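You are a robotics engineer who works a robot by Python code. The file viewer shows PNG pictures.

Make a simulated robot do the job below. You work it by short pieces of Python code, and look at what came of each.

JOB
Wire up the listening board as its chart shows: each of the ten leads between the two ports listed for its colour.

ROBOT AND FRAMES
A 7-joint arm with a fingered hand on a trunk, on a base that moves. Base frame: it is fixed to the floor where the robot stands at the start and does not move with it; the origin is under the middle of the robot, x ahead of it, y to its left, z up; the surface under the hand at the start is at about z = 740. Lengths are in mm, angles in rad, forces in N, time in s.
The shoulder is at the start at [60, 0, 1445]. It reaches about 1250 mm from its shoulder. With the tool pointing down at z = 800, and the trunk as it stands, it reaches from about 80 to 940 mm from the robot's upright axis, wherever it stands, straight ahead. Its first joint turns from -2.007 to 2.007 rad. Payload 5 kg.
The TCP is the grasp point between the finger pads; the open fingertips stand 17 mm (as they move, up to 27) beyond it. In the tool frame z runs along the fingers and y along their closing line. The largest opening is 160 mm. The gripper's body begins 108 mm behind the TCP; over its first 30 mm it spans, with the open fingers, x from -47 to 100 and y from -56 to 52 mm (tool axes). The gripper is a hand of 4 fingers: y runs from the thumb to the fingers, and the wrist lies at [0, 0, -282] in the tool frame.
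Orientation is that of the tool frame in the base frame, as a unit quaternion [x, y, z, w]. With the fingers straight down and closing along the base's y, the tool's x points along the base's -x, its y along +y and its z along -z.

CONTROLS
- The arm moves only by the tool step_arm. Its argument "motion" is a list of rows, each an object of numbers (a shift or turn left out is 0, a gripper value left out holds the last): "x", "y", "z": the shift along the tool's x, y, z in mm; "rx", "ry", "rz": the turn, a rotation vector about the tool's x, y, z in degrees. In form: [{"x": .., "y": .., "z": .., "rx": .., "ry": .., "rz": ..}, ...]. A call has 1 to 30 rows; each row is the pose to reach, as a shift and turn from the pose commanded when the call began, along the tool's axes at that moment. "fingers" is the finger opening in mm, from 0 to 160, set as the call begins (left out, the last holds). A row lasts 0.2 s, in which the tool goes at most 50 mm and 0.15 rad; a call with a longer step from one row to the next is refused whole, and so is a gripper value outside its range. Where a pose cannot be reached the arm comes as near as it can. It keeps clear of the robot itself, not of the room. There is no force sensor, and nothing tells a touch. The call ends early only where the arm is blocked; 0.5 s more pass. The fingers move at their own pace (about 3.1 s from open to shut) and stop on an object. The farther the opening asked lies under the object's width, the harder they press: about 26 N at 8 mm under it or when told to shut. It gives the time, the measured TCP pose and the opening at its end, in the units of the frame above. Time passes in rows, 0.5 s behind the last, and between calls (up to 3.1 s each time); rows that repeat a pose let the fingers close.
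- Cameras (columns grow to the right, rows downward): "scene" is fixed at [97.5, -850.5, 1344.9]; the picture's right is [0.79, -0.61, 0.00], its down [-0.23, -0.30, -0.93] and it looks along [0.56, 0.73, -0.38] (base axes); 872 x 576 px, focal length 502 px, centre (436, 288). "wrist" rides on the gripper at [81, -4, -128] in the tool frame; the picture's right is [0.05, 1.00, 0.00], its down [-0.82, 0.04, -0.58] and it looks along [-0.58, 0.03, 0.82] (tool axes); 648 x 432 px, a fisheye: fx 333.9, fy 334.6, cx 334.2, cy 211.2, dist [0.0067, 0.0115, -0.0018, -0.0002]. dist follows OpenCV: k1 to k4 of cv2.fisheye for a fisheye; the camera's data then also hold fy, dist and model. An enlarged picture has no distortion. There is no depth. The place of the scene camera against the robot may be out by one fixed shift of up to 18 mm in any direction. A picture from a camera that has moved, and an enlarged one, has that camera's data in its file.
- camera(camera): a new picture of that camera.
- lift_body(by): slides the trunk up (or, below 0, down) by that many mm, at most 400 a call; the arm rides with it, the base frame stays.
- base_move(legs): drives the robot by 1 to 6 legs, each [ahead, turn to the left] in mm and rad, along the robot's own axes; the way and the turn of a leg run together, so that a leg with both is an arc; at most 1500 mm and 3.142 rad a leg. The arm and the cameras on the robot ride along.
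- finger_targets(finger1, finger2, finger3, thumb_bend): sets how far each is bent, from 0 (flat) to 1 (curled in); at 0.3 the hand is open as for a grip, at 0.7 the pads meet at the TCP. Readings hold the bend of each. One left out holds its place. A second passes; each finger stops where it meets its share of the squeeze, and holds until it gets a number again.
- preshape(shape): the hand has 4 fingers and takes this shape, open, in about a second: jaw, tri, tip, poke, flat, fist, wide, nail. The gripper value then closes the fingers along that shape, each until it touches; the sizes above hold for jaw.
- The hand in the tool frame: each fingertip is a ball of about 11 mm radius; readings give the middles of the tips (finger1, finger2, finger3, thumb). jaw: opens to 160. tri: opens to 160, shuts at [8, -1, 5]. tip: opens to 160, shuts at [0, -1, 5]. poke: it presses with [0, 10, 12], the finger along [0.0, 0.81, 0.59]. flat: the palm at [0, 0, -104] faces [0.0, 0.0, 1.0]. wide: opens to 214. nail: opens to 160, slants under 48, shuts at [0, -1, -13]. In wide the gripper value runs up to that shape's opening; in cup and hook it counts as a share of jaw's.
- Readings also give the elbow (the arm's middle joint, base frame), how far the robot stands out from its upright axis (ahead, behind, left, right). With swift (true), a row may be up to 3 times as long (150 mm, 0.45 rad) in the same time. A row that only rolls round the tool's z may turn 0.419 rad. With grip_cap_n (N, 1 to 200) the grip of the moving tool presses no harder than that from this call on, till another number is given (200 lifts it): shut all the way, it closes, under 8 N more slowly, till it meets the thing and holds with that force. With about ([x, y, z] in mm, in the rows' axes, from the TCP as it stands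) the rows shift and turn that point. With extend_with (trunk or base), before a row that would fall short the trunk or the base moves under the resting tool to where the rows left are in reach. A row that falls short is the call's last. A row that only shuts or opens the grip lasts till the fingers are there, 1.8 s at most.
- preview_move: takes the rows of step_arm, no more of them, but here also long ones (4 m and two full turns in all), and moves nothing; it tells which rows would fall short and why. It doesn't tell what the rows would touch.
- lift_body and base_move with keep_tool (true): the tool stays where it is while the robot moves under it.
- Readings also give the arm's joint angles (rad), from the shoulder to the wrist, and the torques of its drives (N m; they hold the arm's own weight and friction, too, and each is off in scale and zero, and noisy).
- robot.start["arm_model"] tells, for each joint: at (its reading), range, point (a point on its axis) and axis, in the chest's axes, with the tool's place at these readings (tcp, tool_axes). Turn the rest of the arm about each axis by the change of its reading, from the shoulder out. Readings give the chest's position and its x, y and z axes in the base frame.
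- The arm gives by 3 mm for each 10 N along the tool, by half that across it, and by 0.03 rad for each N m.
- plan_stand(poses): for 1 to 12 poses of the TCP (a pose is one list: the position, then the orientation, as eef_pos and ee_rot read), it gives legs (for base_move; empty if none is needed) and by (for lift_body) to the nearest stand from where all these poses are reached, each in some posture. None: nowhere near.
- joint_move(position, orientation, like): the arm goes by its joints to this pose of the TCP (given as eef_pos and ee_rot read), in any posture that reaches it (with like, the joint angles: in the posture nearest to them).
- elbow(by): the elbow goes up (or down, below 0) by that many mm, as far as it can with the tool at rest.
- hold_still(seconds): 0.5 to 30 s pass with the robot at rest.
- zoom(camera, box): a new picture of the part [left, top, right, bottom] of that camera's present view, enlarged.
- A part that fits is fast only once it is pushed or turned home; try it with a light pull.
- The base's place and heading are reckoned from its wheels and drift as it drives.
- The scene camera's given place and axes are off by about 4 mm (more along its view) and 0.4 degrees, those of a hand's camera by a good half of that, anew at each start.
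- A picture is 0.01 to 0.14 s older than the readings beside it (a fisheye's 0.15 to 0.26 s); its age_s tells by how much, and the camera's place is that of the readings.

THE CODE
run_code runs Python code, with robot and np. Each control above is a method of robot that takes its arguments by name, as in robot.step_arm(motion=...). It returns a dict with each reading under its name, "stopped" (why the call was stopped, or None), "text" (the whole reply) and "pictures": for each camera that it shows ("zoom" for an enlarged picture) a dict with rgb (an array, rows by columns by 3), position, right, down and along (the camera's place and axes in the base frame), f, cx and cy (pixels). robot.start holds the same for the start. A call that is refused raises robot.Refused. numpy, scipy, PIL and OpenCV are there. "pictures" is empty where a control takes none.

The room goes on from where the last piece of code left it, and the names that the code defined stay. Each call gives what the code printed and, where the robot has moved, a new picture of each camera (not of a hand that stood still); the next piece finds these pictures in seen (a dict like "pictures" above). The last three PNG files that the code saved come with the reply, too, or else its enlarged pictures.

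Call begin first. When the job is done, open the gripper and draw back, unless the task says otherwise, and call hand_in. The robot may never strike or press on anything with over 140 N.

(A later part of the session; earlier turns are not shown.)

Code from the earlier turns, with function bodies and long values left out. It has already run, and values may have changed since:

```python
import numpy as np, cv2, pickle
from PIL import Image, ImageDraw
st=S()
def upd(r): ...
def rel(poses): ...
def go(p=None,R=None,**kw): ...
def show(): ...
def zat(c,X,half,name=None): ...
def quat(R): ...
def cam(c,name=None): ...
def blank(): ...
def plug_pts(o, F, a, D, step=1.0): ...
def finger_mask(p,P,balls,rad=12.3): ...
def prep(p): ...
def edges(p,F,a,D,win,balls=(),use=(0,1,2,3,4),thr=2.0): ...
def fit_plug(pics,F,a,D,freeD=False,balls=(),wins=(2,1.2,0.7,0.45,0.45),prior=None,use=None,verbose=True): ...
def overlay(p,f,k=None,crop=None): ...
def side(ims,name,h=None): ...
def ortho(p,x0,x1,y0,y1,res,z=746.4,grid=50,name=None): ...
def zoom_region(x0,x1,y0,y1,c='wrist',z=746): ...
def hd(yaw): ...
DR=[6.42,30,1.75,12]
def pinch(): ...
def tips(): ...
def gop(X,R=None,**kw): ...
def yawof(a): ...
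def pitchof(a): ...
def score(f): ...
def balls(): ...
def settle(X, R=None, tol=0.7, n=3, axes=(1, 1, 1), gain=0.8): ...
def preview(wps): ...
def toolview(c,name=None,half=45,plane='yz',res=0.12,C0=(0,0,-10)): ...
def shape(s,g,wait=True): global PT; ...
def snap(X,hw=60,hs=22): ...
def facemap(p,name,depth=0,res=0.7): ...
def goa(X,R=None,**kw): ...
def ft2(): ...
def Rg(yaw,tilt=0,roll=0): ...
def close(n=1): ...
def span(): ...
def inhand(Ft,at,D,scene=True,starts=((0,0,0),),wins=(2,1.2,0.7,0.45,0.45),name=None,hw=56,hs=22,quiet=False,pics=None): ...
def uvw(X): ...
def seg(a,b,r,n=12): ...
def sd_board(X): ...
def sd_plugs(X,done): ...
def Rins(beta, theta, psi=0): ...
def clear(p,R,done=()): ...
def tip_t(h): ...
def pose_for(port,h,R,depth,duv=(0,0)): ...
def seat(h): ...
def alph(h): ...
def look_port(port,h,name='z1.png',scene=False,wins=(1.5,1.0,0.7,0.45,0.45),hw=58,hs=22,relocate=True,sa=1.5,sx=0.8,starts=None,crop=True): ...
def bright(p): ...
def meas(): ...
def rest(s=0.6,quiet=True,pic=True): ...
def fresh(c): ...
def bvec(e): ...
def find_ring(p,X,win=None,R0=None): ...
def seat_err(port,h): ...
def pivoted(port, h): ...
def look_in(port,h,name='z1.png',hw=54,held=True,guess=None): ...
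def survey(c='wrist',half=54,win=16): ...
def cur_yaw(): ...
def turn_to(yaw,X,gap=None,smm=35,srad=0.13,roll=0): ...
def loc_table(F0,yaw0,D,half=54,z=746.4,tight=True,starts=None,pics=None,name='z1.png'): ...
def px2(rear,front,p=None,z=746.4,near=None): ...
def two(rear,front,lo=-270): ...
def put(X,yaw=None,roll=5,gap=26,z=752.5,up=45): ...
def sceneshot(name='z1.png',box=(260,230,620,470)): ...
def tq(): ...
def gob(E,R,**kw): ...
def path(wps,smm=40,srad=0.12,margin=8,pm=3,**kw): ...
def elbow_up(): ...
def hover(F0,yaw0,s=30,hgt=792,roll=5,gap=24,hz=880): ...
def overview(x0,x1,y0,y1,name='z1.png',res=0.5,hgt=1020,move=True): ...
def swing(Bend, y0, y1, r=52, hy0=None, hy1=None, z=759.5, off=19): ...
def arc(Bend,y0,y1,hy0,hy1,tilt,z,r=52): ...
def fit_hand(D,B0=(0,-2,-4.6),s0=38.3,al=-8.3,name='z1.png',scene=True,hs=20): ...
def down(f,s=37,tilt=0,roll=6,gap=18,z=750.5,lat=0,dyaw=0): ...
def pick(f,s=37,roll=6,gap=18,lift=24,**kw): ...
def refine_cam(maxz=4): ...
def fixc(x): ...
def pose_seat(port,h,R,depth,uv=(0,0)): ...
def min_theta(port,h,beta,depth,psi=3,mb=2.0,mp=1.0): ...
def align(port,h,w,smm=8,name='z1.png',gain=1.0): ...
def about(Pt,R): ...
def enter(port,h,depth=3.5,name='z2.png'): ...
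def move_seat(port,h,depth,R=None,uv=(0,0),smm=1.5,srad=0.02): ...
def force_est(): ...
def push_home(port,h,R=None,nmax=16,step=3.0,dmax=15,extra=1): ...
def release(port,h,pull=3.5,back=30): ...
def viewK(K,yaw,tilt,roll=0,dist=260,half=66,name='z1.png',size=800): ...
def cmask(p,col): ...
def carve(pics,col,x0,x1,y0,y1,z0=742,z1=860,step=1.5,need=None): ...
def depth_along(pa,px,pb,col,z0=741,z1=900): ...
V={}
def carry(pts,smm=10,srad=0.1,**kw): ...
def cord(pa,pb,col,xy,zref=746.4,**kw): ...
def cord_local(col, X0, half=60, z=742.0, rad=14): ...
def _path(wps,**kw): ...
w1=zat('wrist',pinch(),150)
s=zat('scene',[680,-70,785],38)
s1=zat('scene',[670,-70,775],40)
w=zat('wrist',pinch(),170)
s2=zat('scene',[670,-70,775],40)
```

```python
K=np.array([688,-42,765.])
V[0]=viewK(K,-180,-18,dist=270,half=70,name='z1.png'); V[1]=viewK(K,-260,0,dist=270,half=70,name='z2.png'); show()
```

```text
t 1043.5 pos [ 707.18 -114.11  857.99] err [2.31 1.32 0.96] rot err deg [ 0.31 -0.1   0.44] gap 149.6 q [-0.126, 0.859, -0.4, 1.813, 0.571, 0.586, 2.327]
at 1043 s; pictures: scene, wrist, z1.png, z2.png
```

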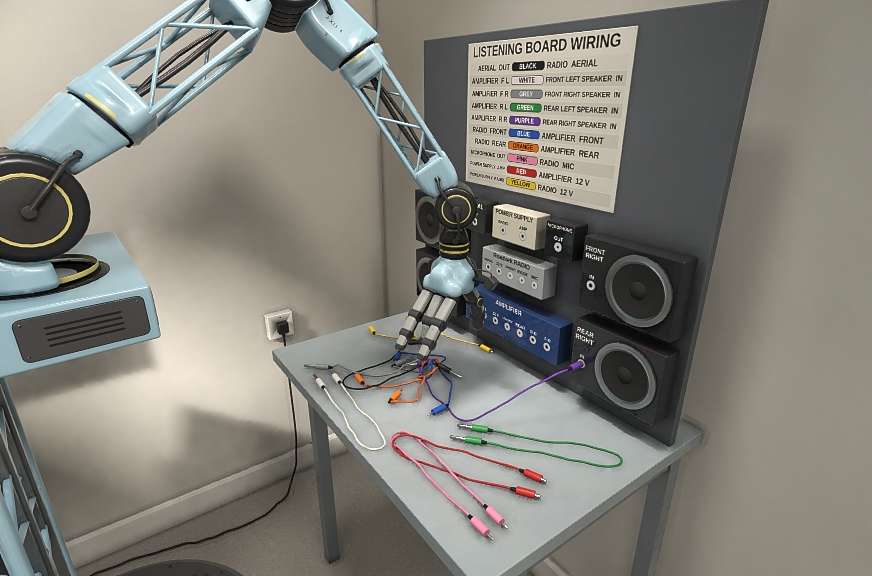

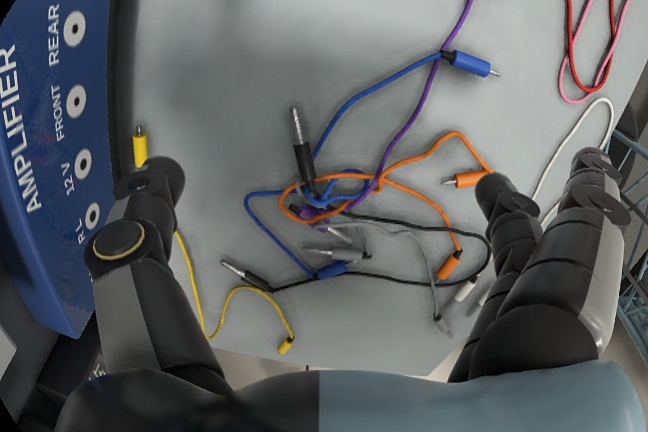

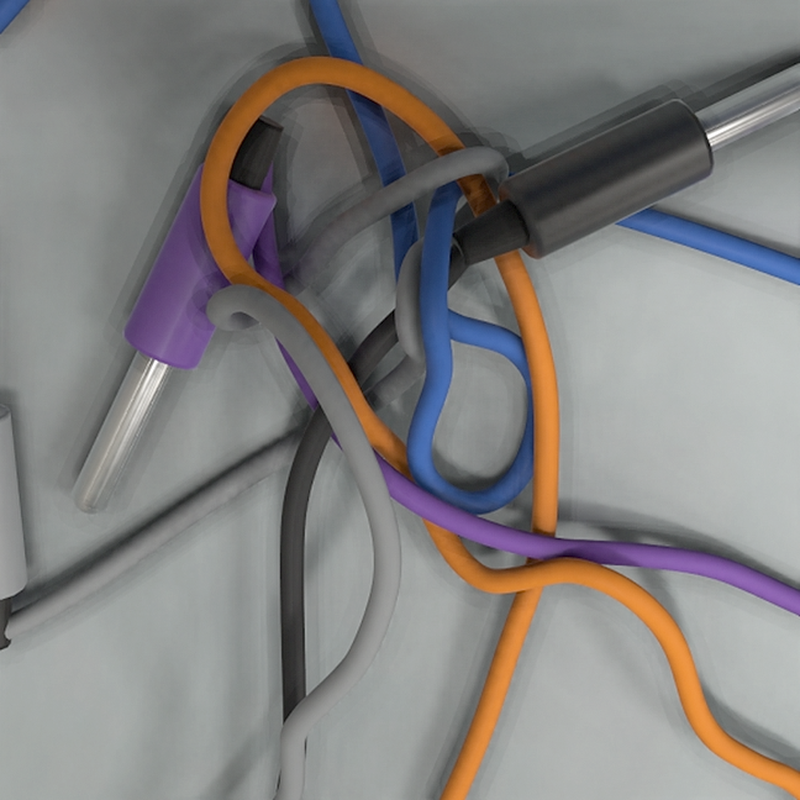

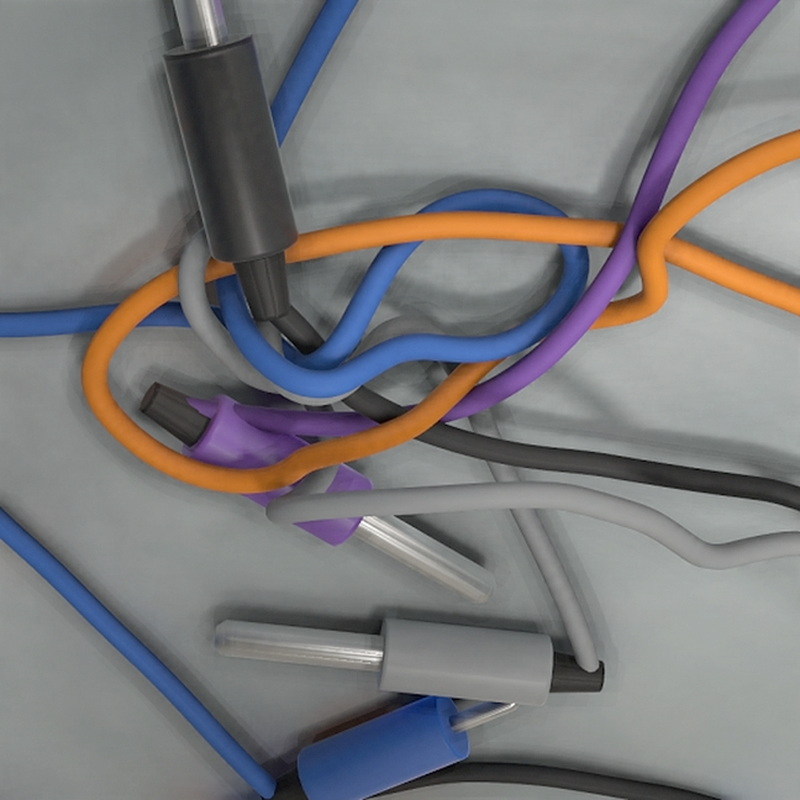

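```python
def tri_px(pa,pb,col,px,size=800,**kw):
    k=pa['rgb'].shape[0]/size
    for q,r in zip(px,depth_along(pa,[(u*k,v*k) for u,v in px],pb,col,**kw)): print(q,r)
tri_px(V[0],V[1],'orange',[(440,135),(380,88),(320,70),(260,97),(222,165),(220,245),(275,300),(345,375),(390,450),(470,575),(600,580),(690,700)],z1=820)
print(); tri_px(V[0],V[1],'purple',[(270,250),(300,380),(410,495),(520,545),(700,565)],z1=820)
print(); tri_px(V[0],V[1],'blue',[(330,25),(385,170),(440,220),(435,300),(420,440),(480,500),(500,338),(720,245)],z1=820)
print(); tri_px(V[0],V[1],'black',[(375,345),(305,470),(290,620),(620,170)],z1=820)
```

```text
(440, 135) [[725.8, -46.1, 755.0], [730.2, -44.7, 783.5]]
(380, 88) [[732.5, -36.9, 757.0]]
(320, 70) [[733.5, -28.0, 748.5]]
(260, 97) [[729.5, -19.4, 751.0]]
(222, 165) [[719.4, -14.2, 753.0]]
(220, 245) [[707.9, -14.4, 755.5]]
(275, 300) [[701.5, -23.1, 762.0]]
(345, 375) [[691.9, -33.8, 766.5]]
(390, 450) [[677.2, -41.3, 756.0]]
(470, 575) [[653.3, -55.7, 746.5]]
(600, 580) [[658.1, -75.1, 758.0], [666.9, -71.7, 779.5]]
(690, 700) [[651.9, -85.0, 786.5]]

(270, 250) [[707.0, -21.7, 753.0]]
(300, 380) [[691.0, -27.3, 767.0], [694.8, -27.6, 780.0]]
(410, 495) [[670.0, -44.8, 756.0]]
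(520, 545) [[663.4, -62.2, 758.0]]
(700, 565) [[659.2, -91.6, 752.5], [680.9, -79.8, 807.5]]

(330, 25) [[739.7, -29.2, 743.5]]
(385, 170) [[730.2, -37.1, 812.0]]
(440, 220) [[713.8, -46.7, 758.0]]
(435, 300) [[704.4, -46.1, 769.0]]
(420, 440) [[678.2, -45.9, 753.5]]
(480, 500) [[664.9, -56.8, 742.5], [666.1, -56.5, 746.0], [670.5, -55.5, 758.0]]
(500, 338) [[698.9, -55.9, 767.5]]
(720, 245) [[711.9, -88.5, 757.0], [722.8, -77.6, 809.5]]

(375, 345) [[689.7, -38.4, 741.0], [690.4, -38.4, 743.5], [695.3, -38.0, 761.5], [698.2, -37.8, 772.0], [701.6, -37.6, 784.5], [709.2, -37.0, 812.5]]
(305, 470) [[668.5, -28.2, 742.0], [672.3, -28.3, 753.0], [680.5, -28.7, 776.5], [688.5, -29.1, 799.5]]
(290, 620) [[645.4, -26.9, 749.5], [664.8, -27.8, 793.5], [673.2, -28.2, 812.5]]
(620, 170) [[721.7, -73.2, 753.0], [724.3, -70.9, 768.5]]
at 1043 s; pictures: none, as the robot has not moved
```

```python
F,yw=two((632,-180),(602,-180)); hover(F,yw,s=20,gap=22); f=loc_table(F,yw,DR,tight=False); Image.fromarray(f['ov']).save('z1.png')
```

```text
q [0.155, 0.89, -0.136, 1.969, 0.082, 0.265, 1.244]
plug F [ 604.44 -180.66  745.1 ] yaw -179.6 pitch -6.1 [[48, 10, 13, 6, 0]]
at 1051 s; pictures: scene, wrist, z1.png
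```

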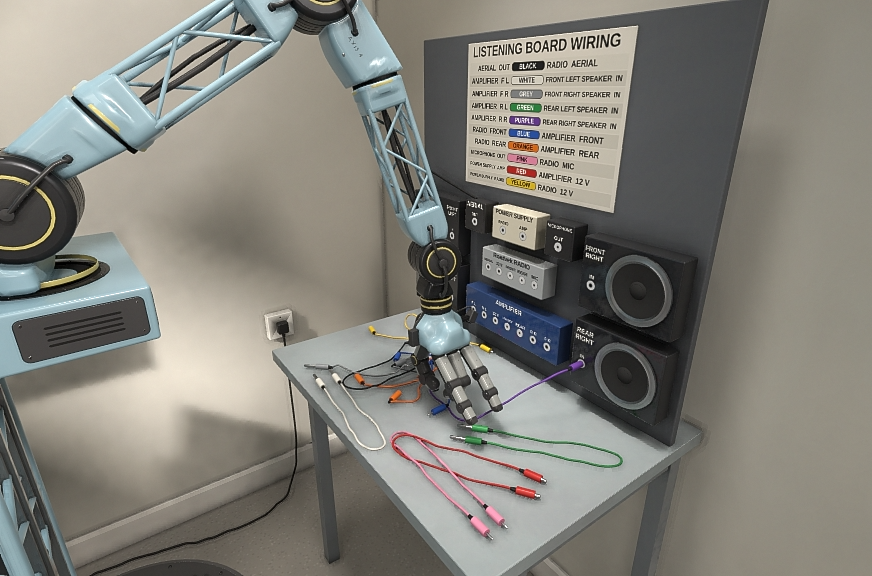

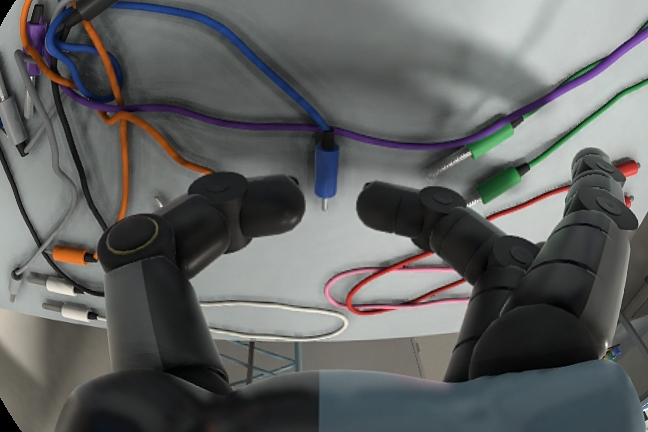

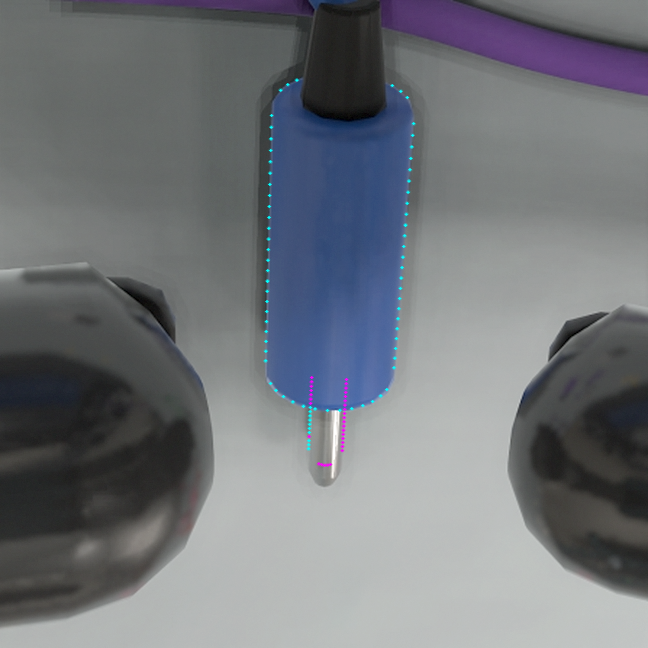

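```python
pick(f,s=14,gap=21); carry([((650,-195,795),(-165,0,3)),((722,-205,790),(-135,0,5))]); put([725,-203],-135,gap=24)
hover([648,-122],-108,s=0,hgt=797,gap=16); w=zat('wrist',[660,-100,750],130); Image.fromarray(bright(w)['rgb']).save('z1.png')
fp=cord_local('purple',[648,-122],z=745)
```

```text
down err along -2.3 left -0.2 z 1.9 tips z [767.97 754.18 765.05 751.96] gap 21.4
closed gap 4.4 span 27.3 [ -0.6  11.1 -11.7] [  0.6 -16.2 -14.6]
span 28.2
Traceback (most recent call last):
  File "code150", line 1, in <module>
    pick(f,s=14,gap=21); carry([((650,-195,795),(-165,0,3)),((722,-205,790),(-135,0,5))]); put([725,-203],-135,gap=24)
                         ~~~~~^^^^^^^^^^^^^^^^^^^^^^^^^^^^^^^^^^^^^^^^^^^^^^^^^^^^^^^^^^^
  File "code125", line 3, in carry
    return path([(np.array(x,float)-Rg(*r)@PT,Rg(*r)) for x,r in pts],smm=smm,srad=srad,quiet=True,**kw)
  File "code74", line 8, in path
    if (c[0]<margin and c[0]<c0[0]-0.3) or (c[1]<pm and c[1]<c0[1]-0.3): raise RuntimeError('clearance %s at %s'%(c,q))
                                                                         ^^^^^^^^^^^^^^^^^^^^^^^^^^^^^^^^^^^^^^^^^^^^^^
RuntimeError: clearance (np.float64(7.709409586972914), np.float64(33.677966636588515), np.float64(37.72863112634241), array([ 30., 125., -15.])) at [ 723.09 -206.09  778.09]
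at 1059 s; pictures: scene, wrist
```

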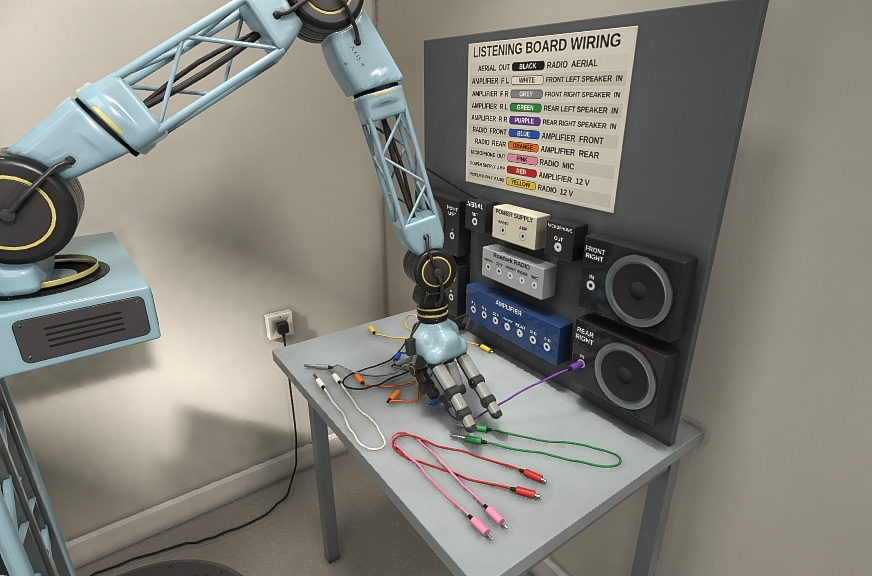

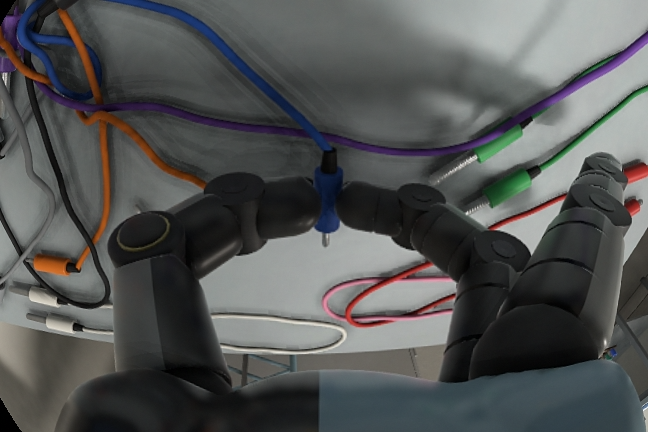

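```python
carry([((650,-175,792),(-170,0,3)),((715,-172,785),(-152,0,5))]); put([718,-172],-152,gap=24)
hover([648,-122],-108,s=0,hgt=797,gap=16); w=zat('wrist',[660,-100,750],130); Image.fromarray(bright(w)['rgb']).save('z1.png')
fp=cord_local('purple',[648,-122],z=745)
```

```text
q [0.271, 0.871, 0.091, 1.991, -0.389, 0.206, 0.469]
cord at [ 643.31 -120.26] yaw -110.4 width 3.9
at 1072 s; pictures: scene, wrist, z1.png
```

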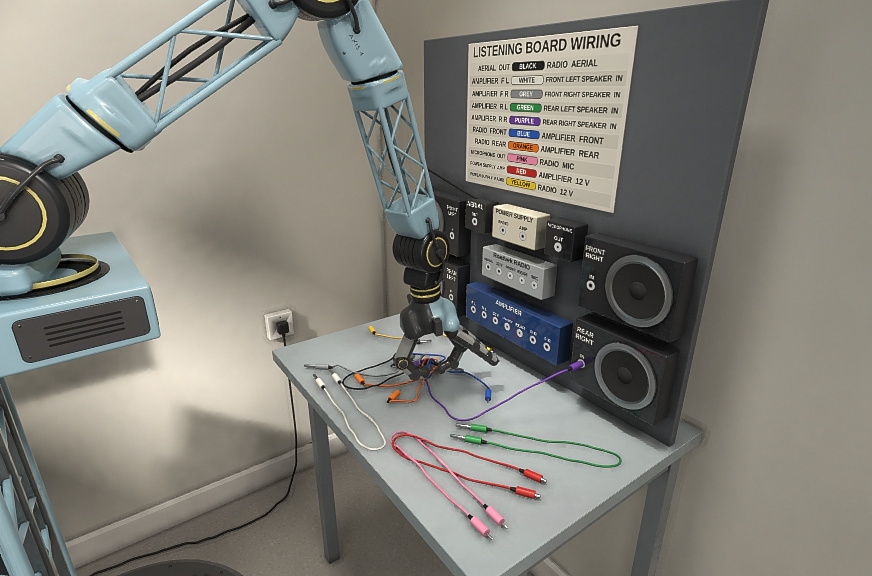

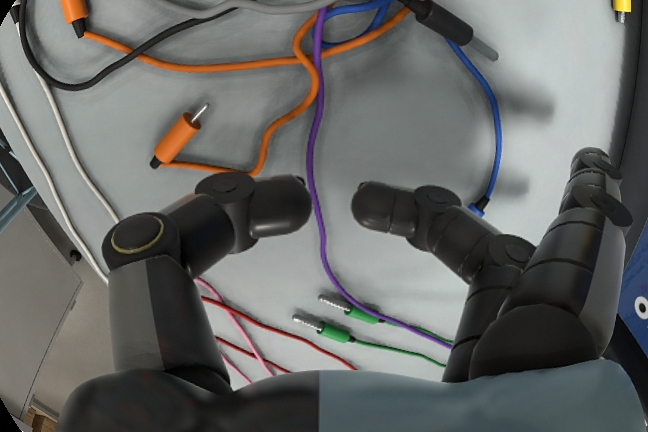

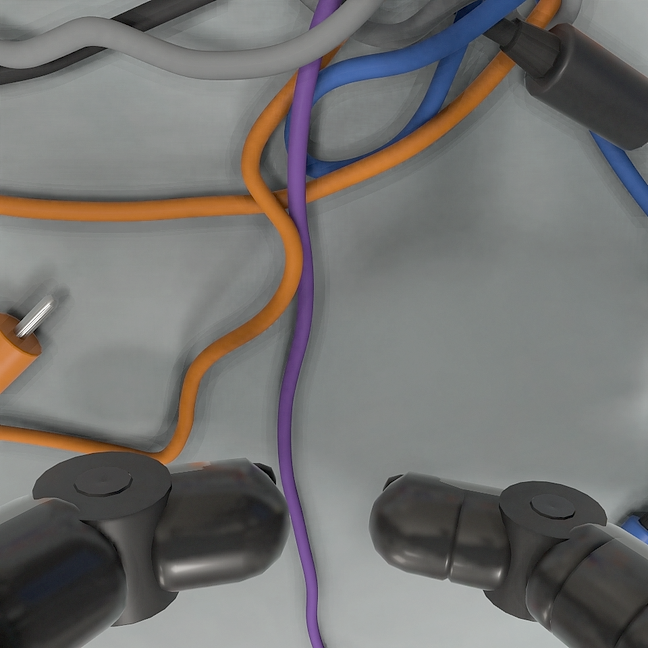

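```python
fp=cord_local('purple',[637,-144],z=742.5); down(fp,s=0,gap=12,z=750.2); close(2); y0=cur_yaw()
carry([((640,-140,775),(y0,0,3)),((655,-115,825),(y0,0,0)),((668,-85,865),(y0,0,0))],smm=8); rest()
cam('scene'); K=np.array([685,-40,785.]); s=zat('scene',K,36); w=zat('wrist',K,110); side([bright(w)['rgb'],bright(s)['rgb']],'z1.png',h=576); tq()
```

```text
cord at [ 637.67 -144.08] yaw -96.8 width 3.9
down err along -0.4 left 0.4 z 0.7 tips z [767.32 752.49 766.99 751.08] gap 11.8
closed gap 0.0 span 17.6 [-0.4  7.  -9.9] [  0.9 -10.6 -13.3]
[-0.86, -38.1, 5.66, -7.41, -0.05, -0.15, -0.15] defl [1.88 2.66 2.29] span 17.6
at 1083 s; pictures: scene, wrist, z1.png
```

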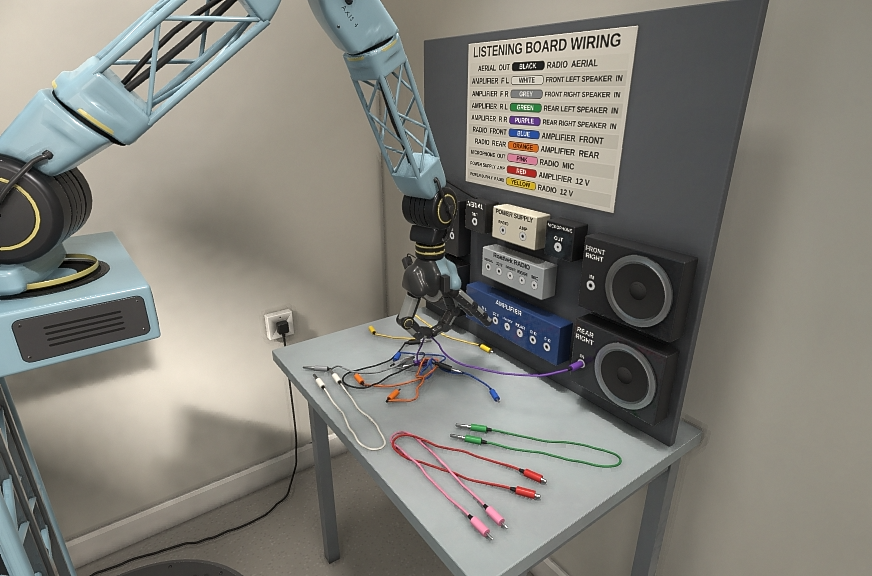

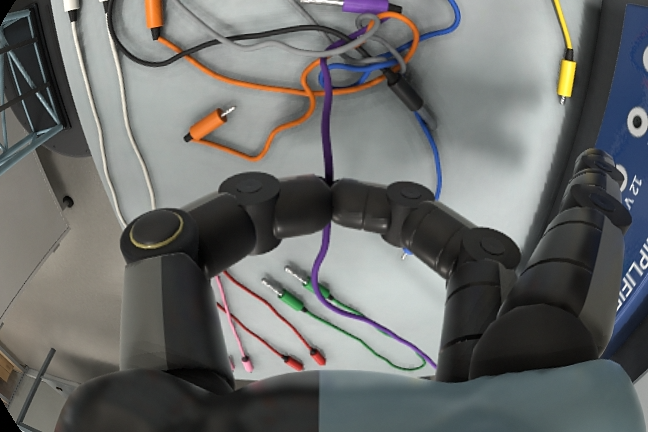

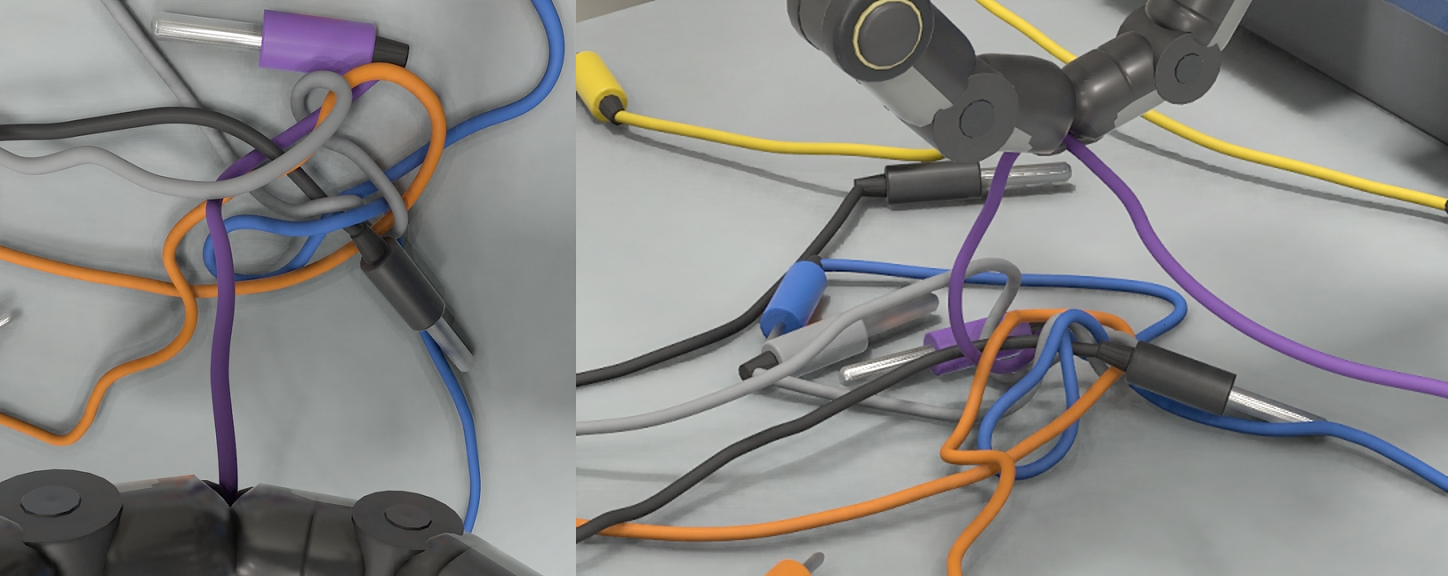

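```python
ims=[]
for X in [(662,-88,895),(655,-92,920),(648,-98,940)]:
    carry([(X,(y0,0,0))],smm=4); rest(); cam('scene'); ims.append(bright(zat('scene',[680,-45,800],38))['rgb'][:,130:760])
side(ims,'z1.png'); w=zat('wrist',K,90); Image.fromarray(bright(w)['rgb']).save('z2.png'); tq()
```

```text
[-0.7, -34.92, 4.99, -8.28, -0.28, 0.02, -0.23] defl [ 0.8   1.81 -0.58] span 17.6
at 1090 s; pictures: scene, wrist, z1.png, z2.png
```

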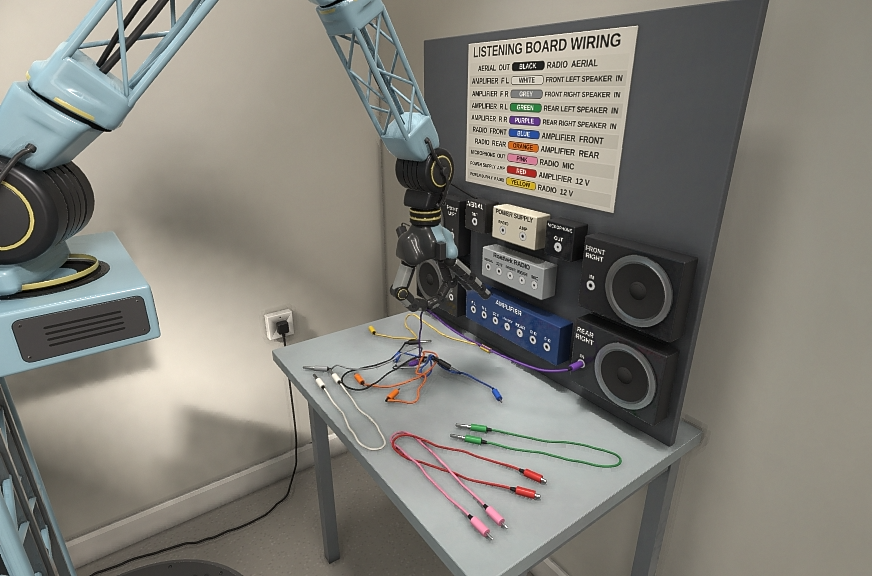

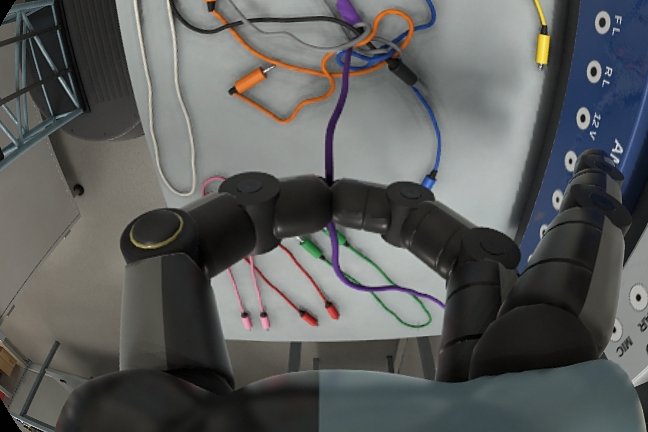

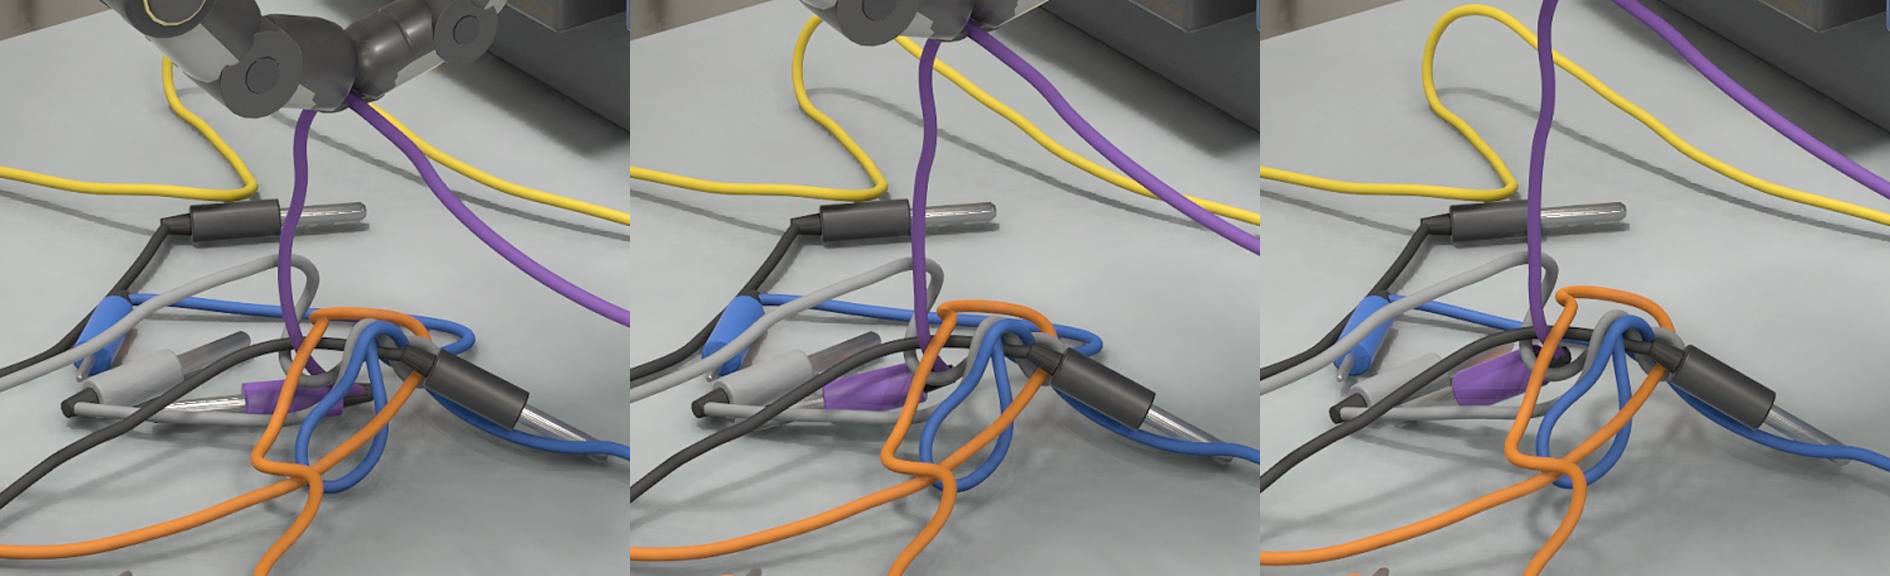

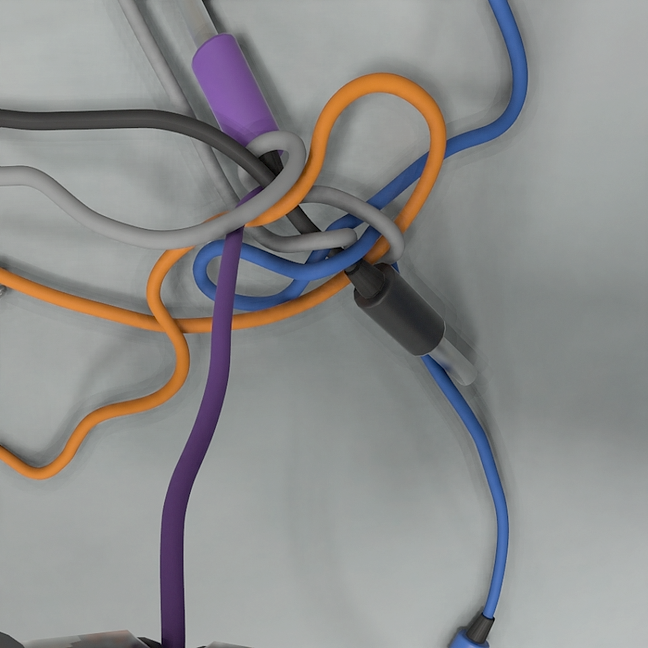

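```python
ims=[]
for X in [(645,-105,958),(640,-115,975),(635,-125,995)]:
    carry([(X,(y0,0,0))],smm=4); rest(); cam('scene'); ims.append(bright(zat('scene',[672,-55,805],38))['rgb'][:,130:760])
side(ims,'z1.png'); w=zat('wrist',[672,-55,800],70); Image.fromarray(bright(w)['rgb']).save('z2.png'); tq()
```

```text
[-1.36, -33.36, 4.14, -10.44, -0.36, -0.16, -0.28] defl [1.67 1.59 0.97] span 17.6
at 1097 s; pictures: scene, wrist, z1.png, z2.png
```

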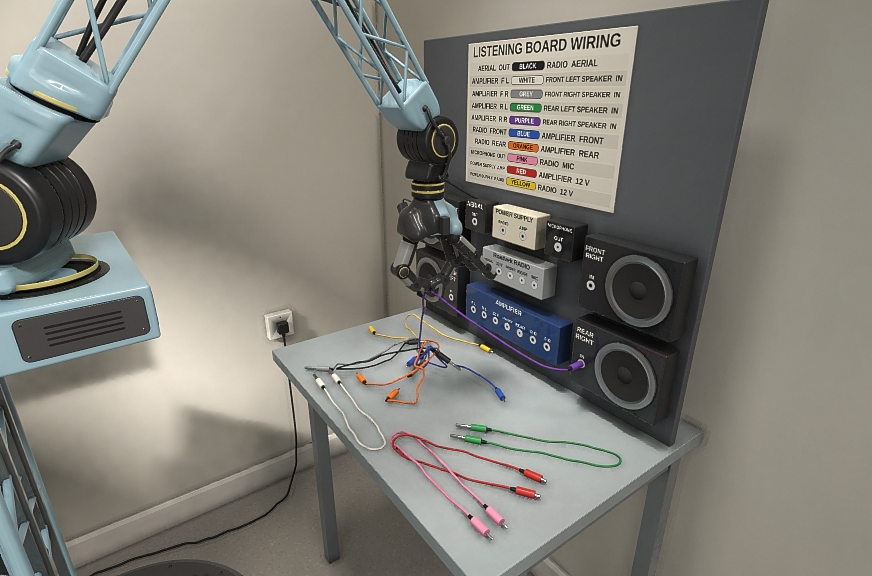

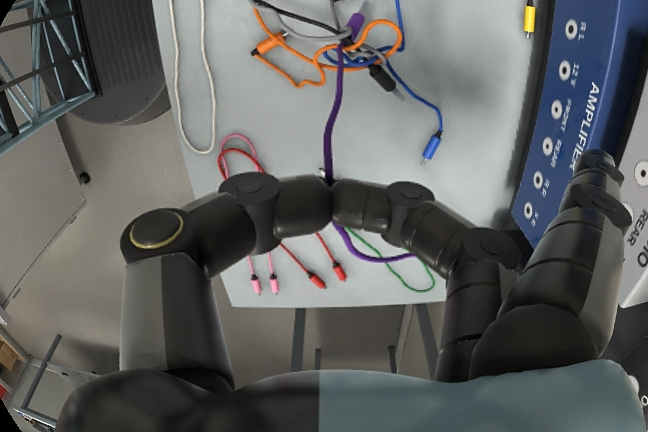

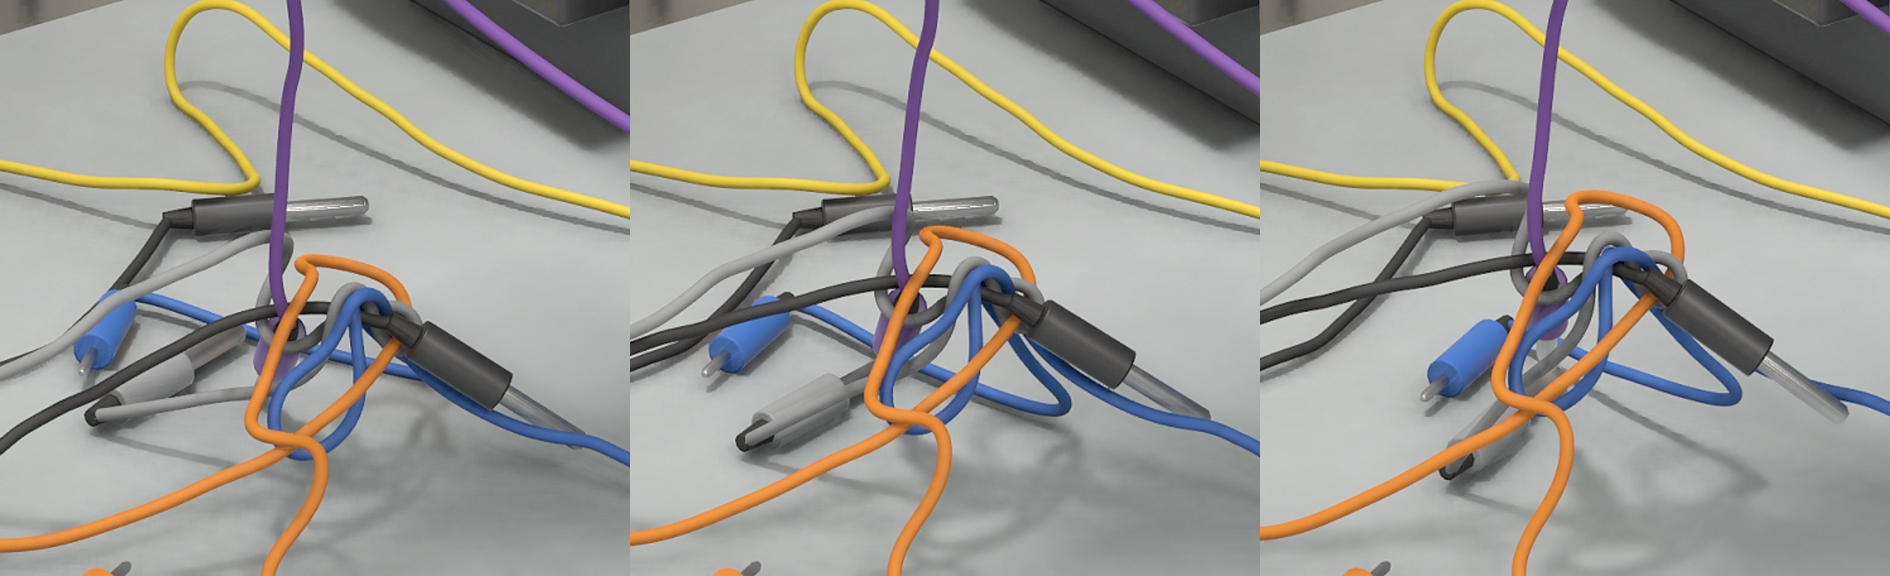

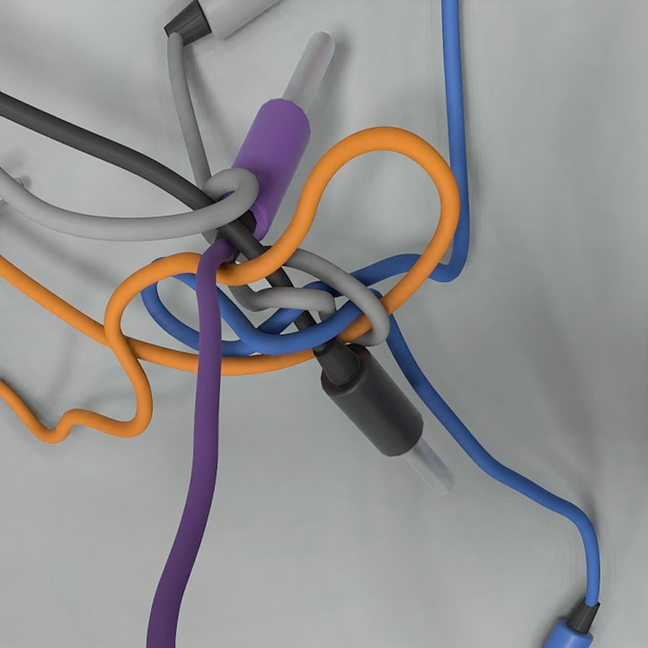

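```python
def jiggle(offs,swift=True):
    poses=[(st.p+np.array(o,float),st.R) for o in offs]
    r=upd(robot.step_arm(motion=rel(poses),swift=swift)); st.p=poses[-1][0]
carry([((645,-140,1000),(y0,0,0))],smm=6)
jiggle([(0,0,-55),(0,0,8),(0,0,8),(10,10,-55),(0,0,8),(0,0,8),(-12,0,-55),(0,0,8),(0,0,8),(0,-15,-55),(0,0,8),(0,0,8),(0,0,0)]); rest()
cam('scene'); s=zat('scene',[668,-85,815],42); w=zat('wrist',[668,-85,810],70); side([bright(w)['rgb'],bright(s)['rgb']],'z1.png',h=600); tq()
```

```text
[-0.82, -33.84, 5.42, -9.49, -0.27, -0.08, -0.15] defl [ 1.64  2.24 -0.25] span 17.6
at 1103 s; pictures: scene, wrist, z1.png
```

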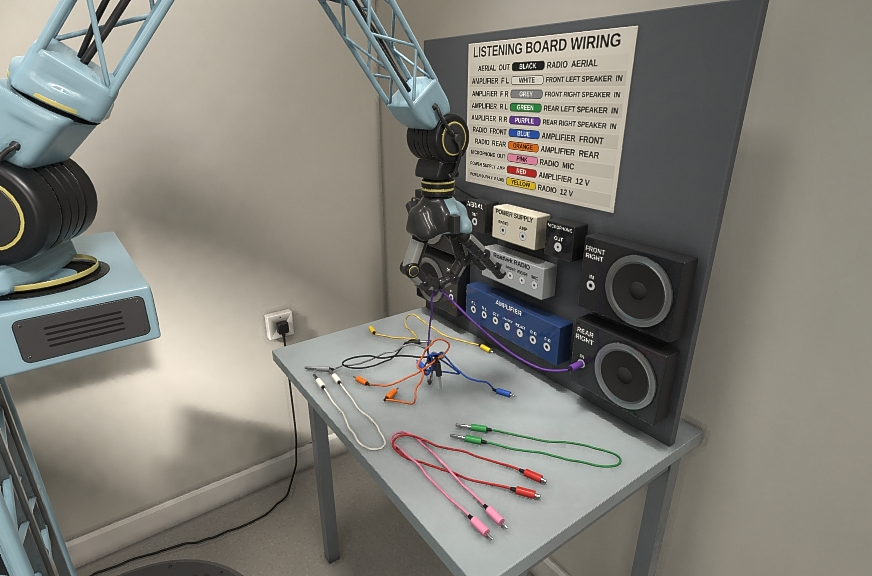

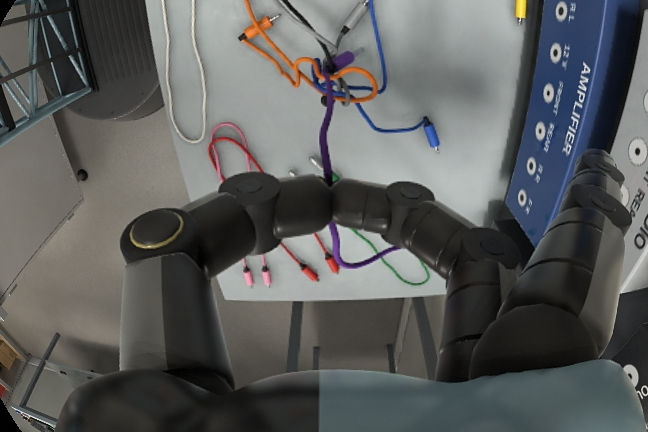

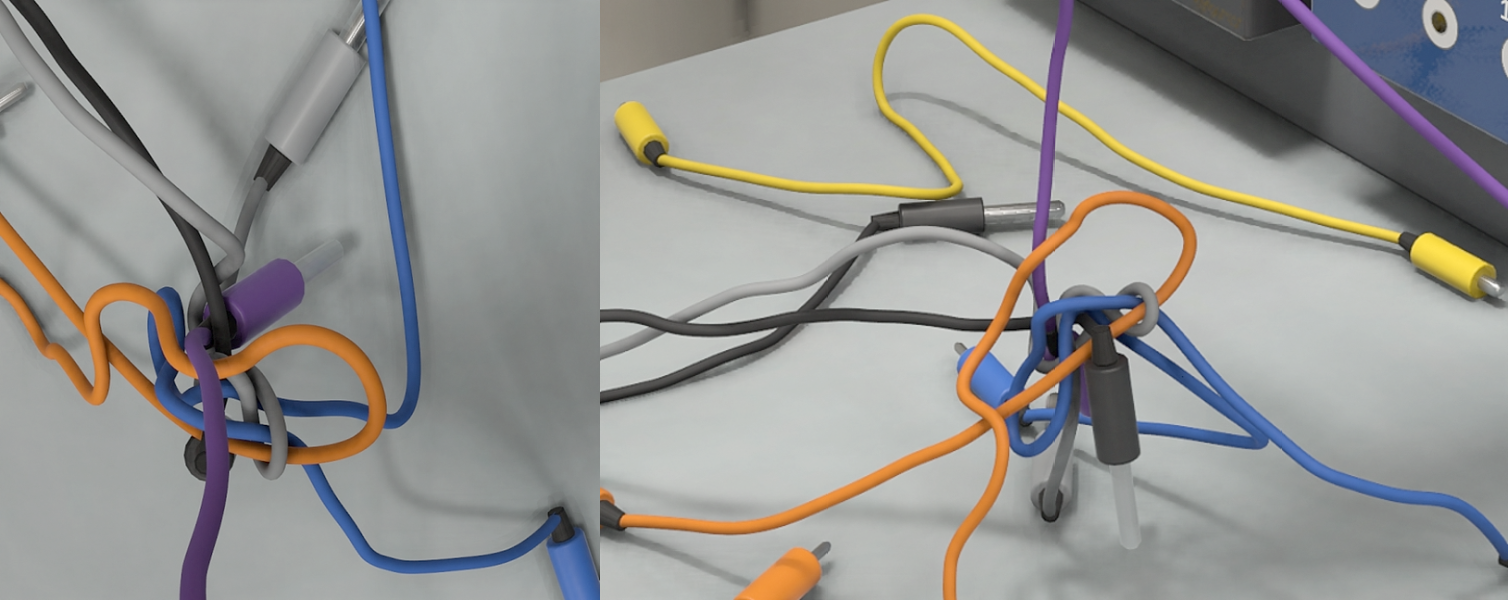

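```python
carry([((655,-120,930),(y0,0,0)),((650,-135,880),(y0,0,0)),((640,-165,825),(y0,0,0)),((635,-180,790),(y0,0,0))],smm=8); go(fingers=20,quiet=True); go(st.p+[0,0,70],smm=15,quiet=True)
z=overview(470,860,-270,230,res=0.5); cam('scene'); s2=zat('scene',[665,-80,780],42); w=zat('wrist',[668,-80,775],66); side([bright(w)['rgb'],bright(s2)['rgb']],'z2.png',h=640)
```

```text
at 1120 s; pictures: scene, wrist, z1.png, z2.png
```

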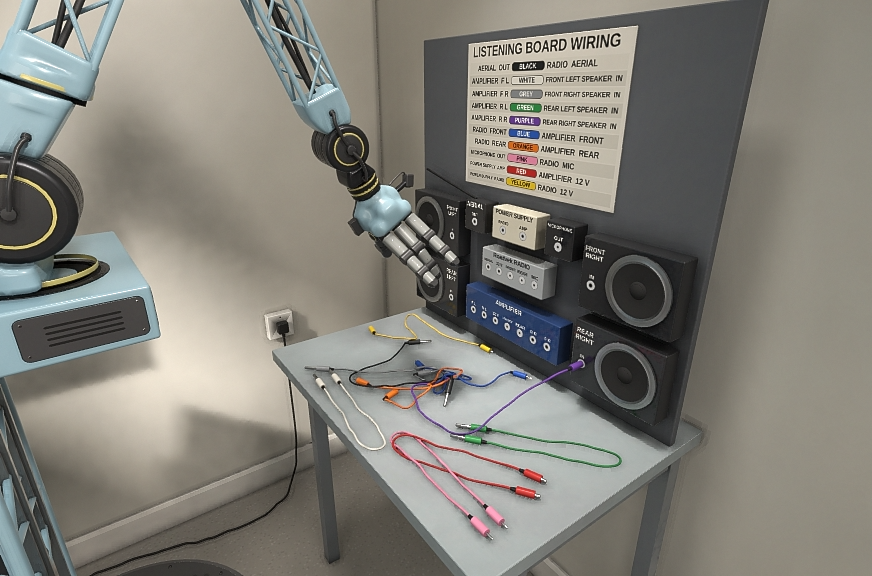

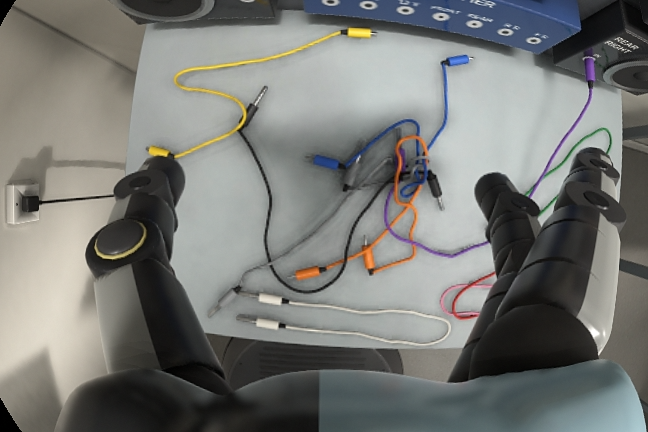

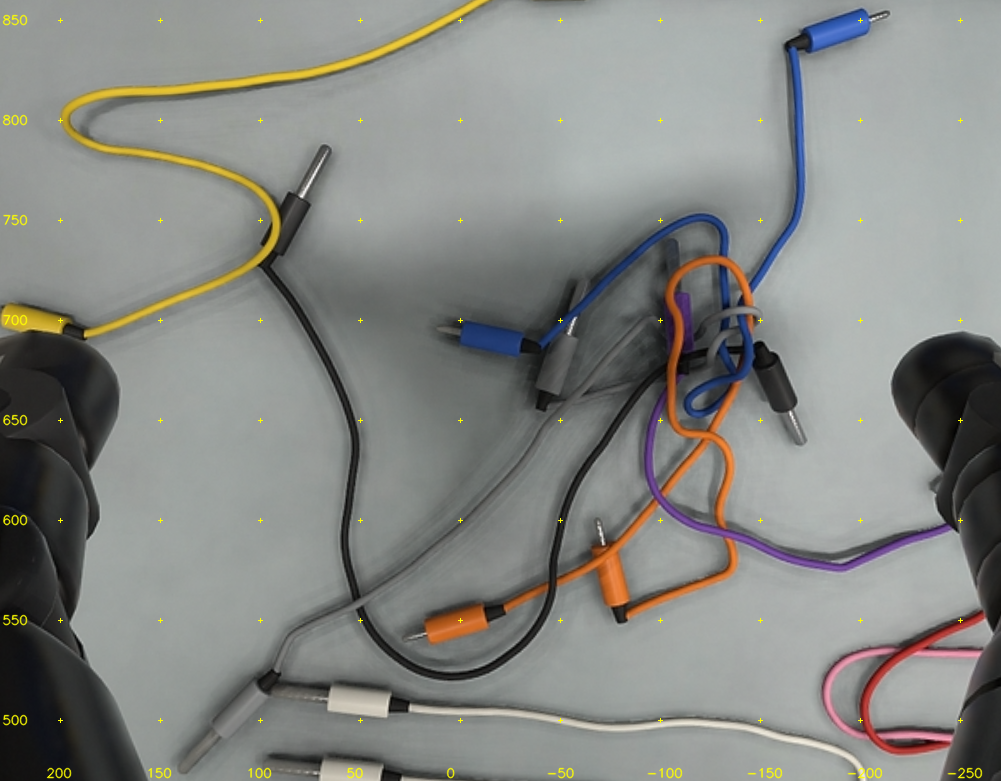

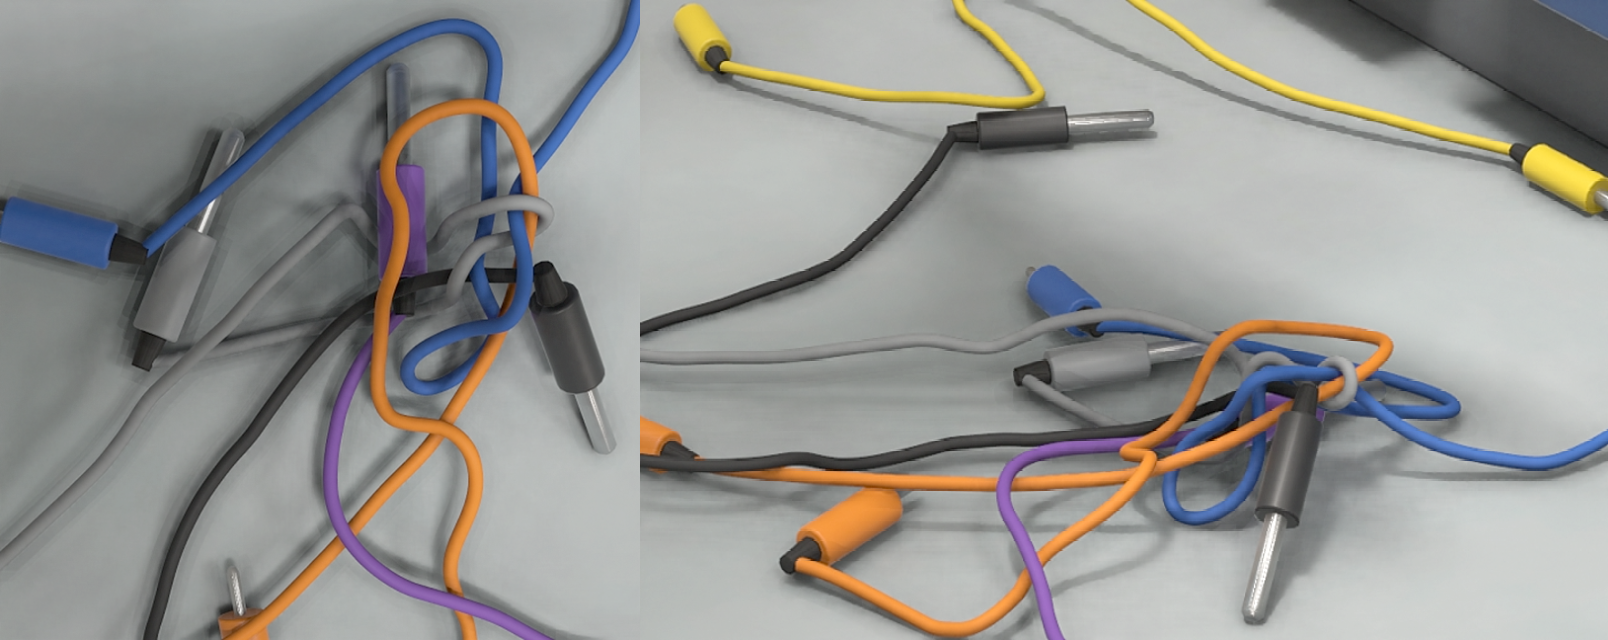

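```python
cord(z,s2,'orange',[(728,-120),(700,-107),(670,-106),(645,-113),(638,-130),(620,-135),(605,-130),(585,-134),(571,-132),(560,-102),(620,-108),(600,-89)],z1=830); print()
cord(z,s2,'purple',[(650,-98),(620,-95),(602,-110),(594,-132),(582,-165),(578,-190)],z1=830)
```

```text
(728, -120) [[726.2, -116.8, 759.0], [724.6, -114.2, 769.5]]
(700, -107) [[699.9, -106.6, 748.0], [697.7, -100.6, 775.5]]
(670, -106) [[670.0, -106.2, 745.5], [669.9, -103.0, 760.0]]
(645, -113) [[645.2, -112.0, 750.5], [645.6, -110.2, 758.5]]
(638, -130) [[639.4, -124.5, 766.5]]
(620, -135) [[621.6, -131.0, 760.5], [622.4, -128.8, 768.0]]
(605, -130) [[606.1, -128.0, 753.5], [608.5, -123.5, 770.0]]
(585, -134) [[585.0, -134.0, 746.5]]
(571, -132) [[570.3, -132.8, 743.5], [578.9, -122.3, 781.0]]
(560, -102) [[559.5, -102.4, 744.5], [565.0, -97.9, 766.0]]
(620, -108) [[619.4, -109.2, 741.0], [621.1, -105.9, 756.0]]
(600, -89) [[601.2, -87.7, 754.0]]

(650, -98) [[650.3, -96.7, 753.0]]
(620, -95) [[621.2, -93.0, 757.0]]
(602, -110) [[604.0, -107.1, 759.0]]
(594, -132) [[595.6, -129.5, 755.5], [600.0, -122.5, 780.5]]
(582, -165) [[592.5, -146.5, 798.0]]
(578, -190) [[591.2, -164.0, 808.5]]
at 1120 s; pictures: none, as the robot has not moved
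```

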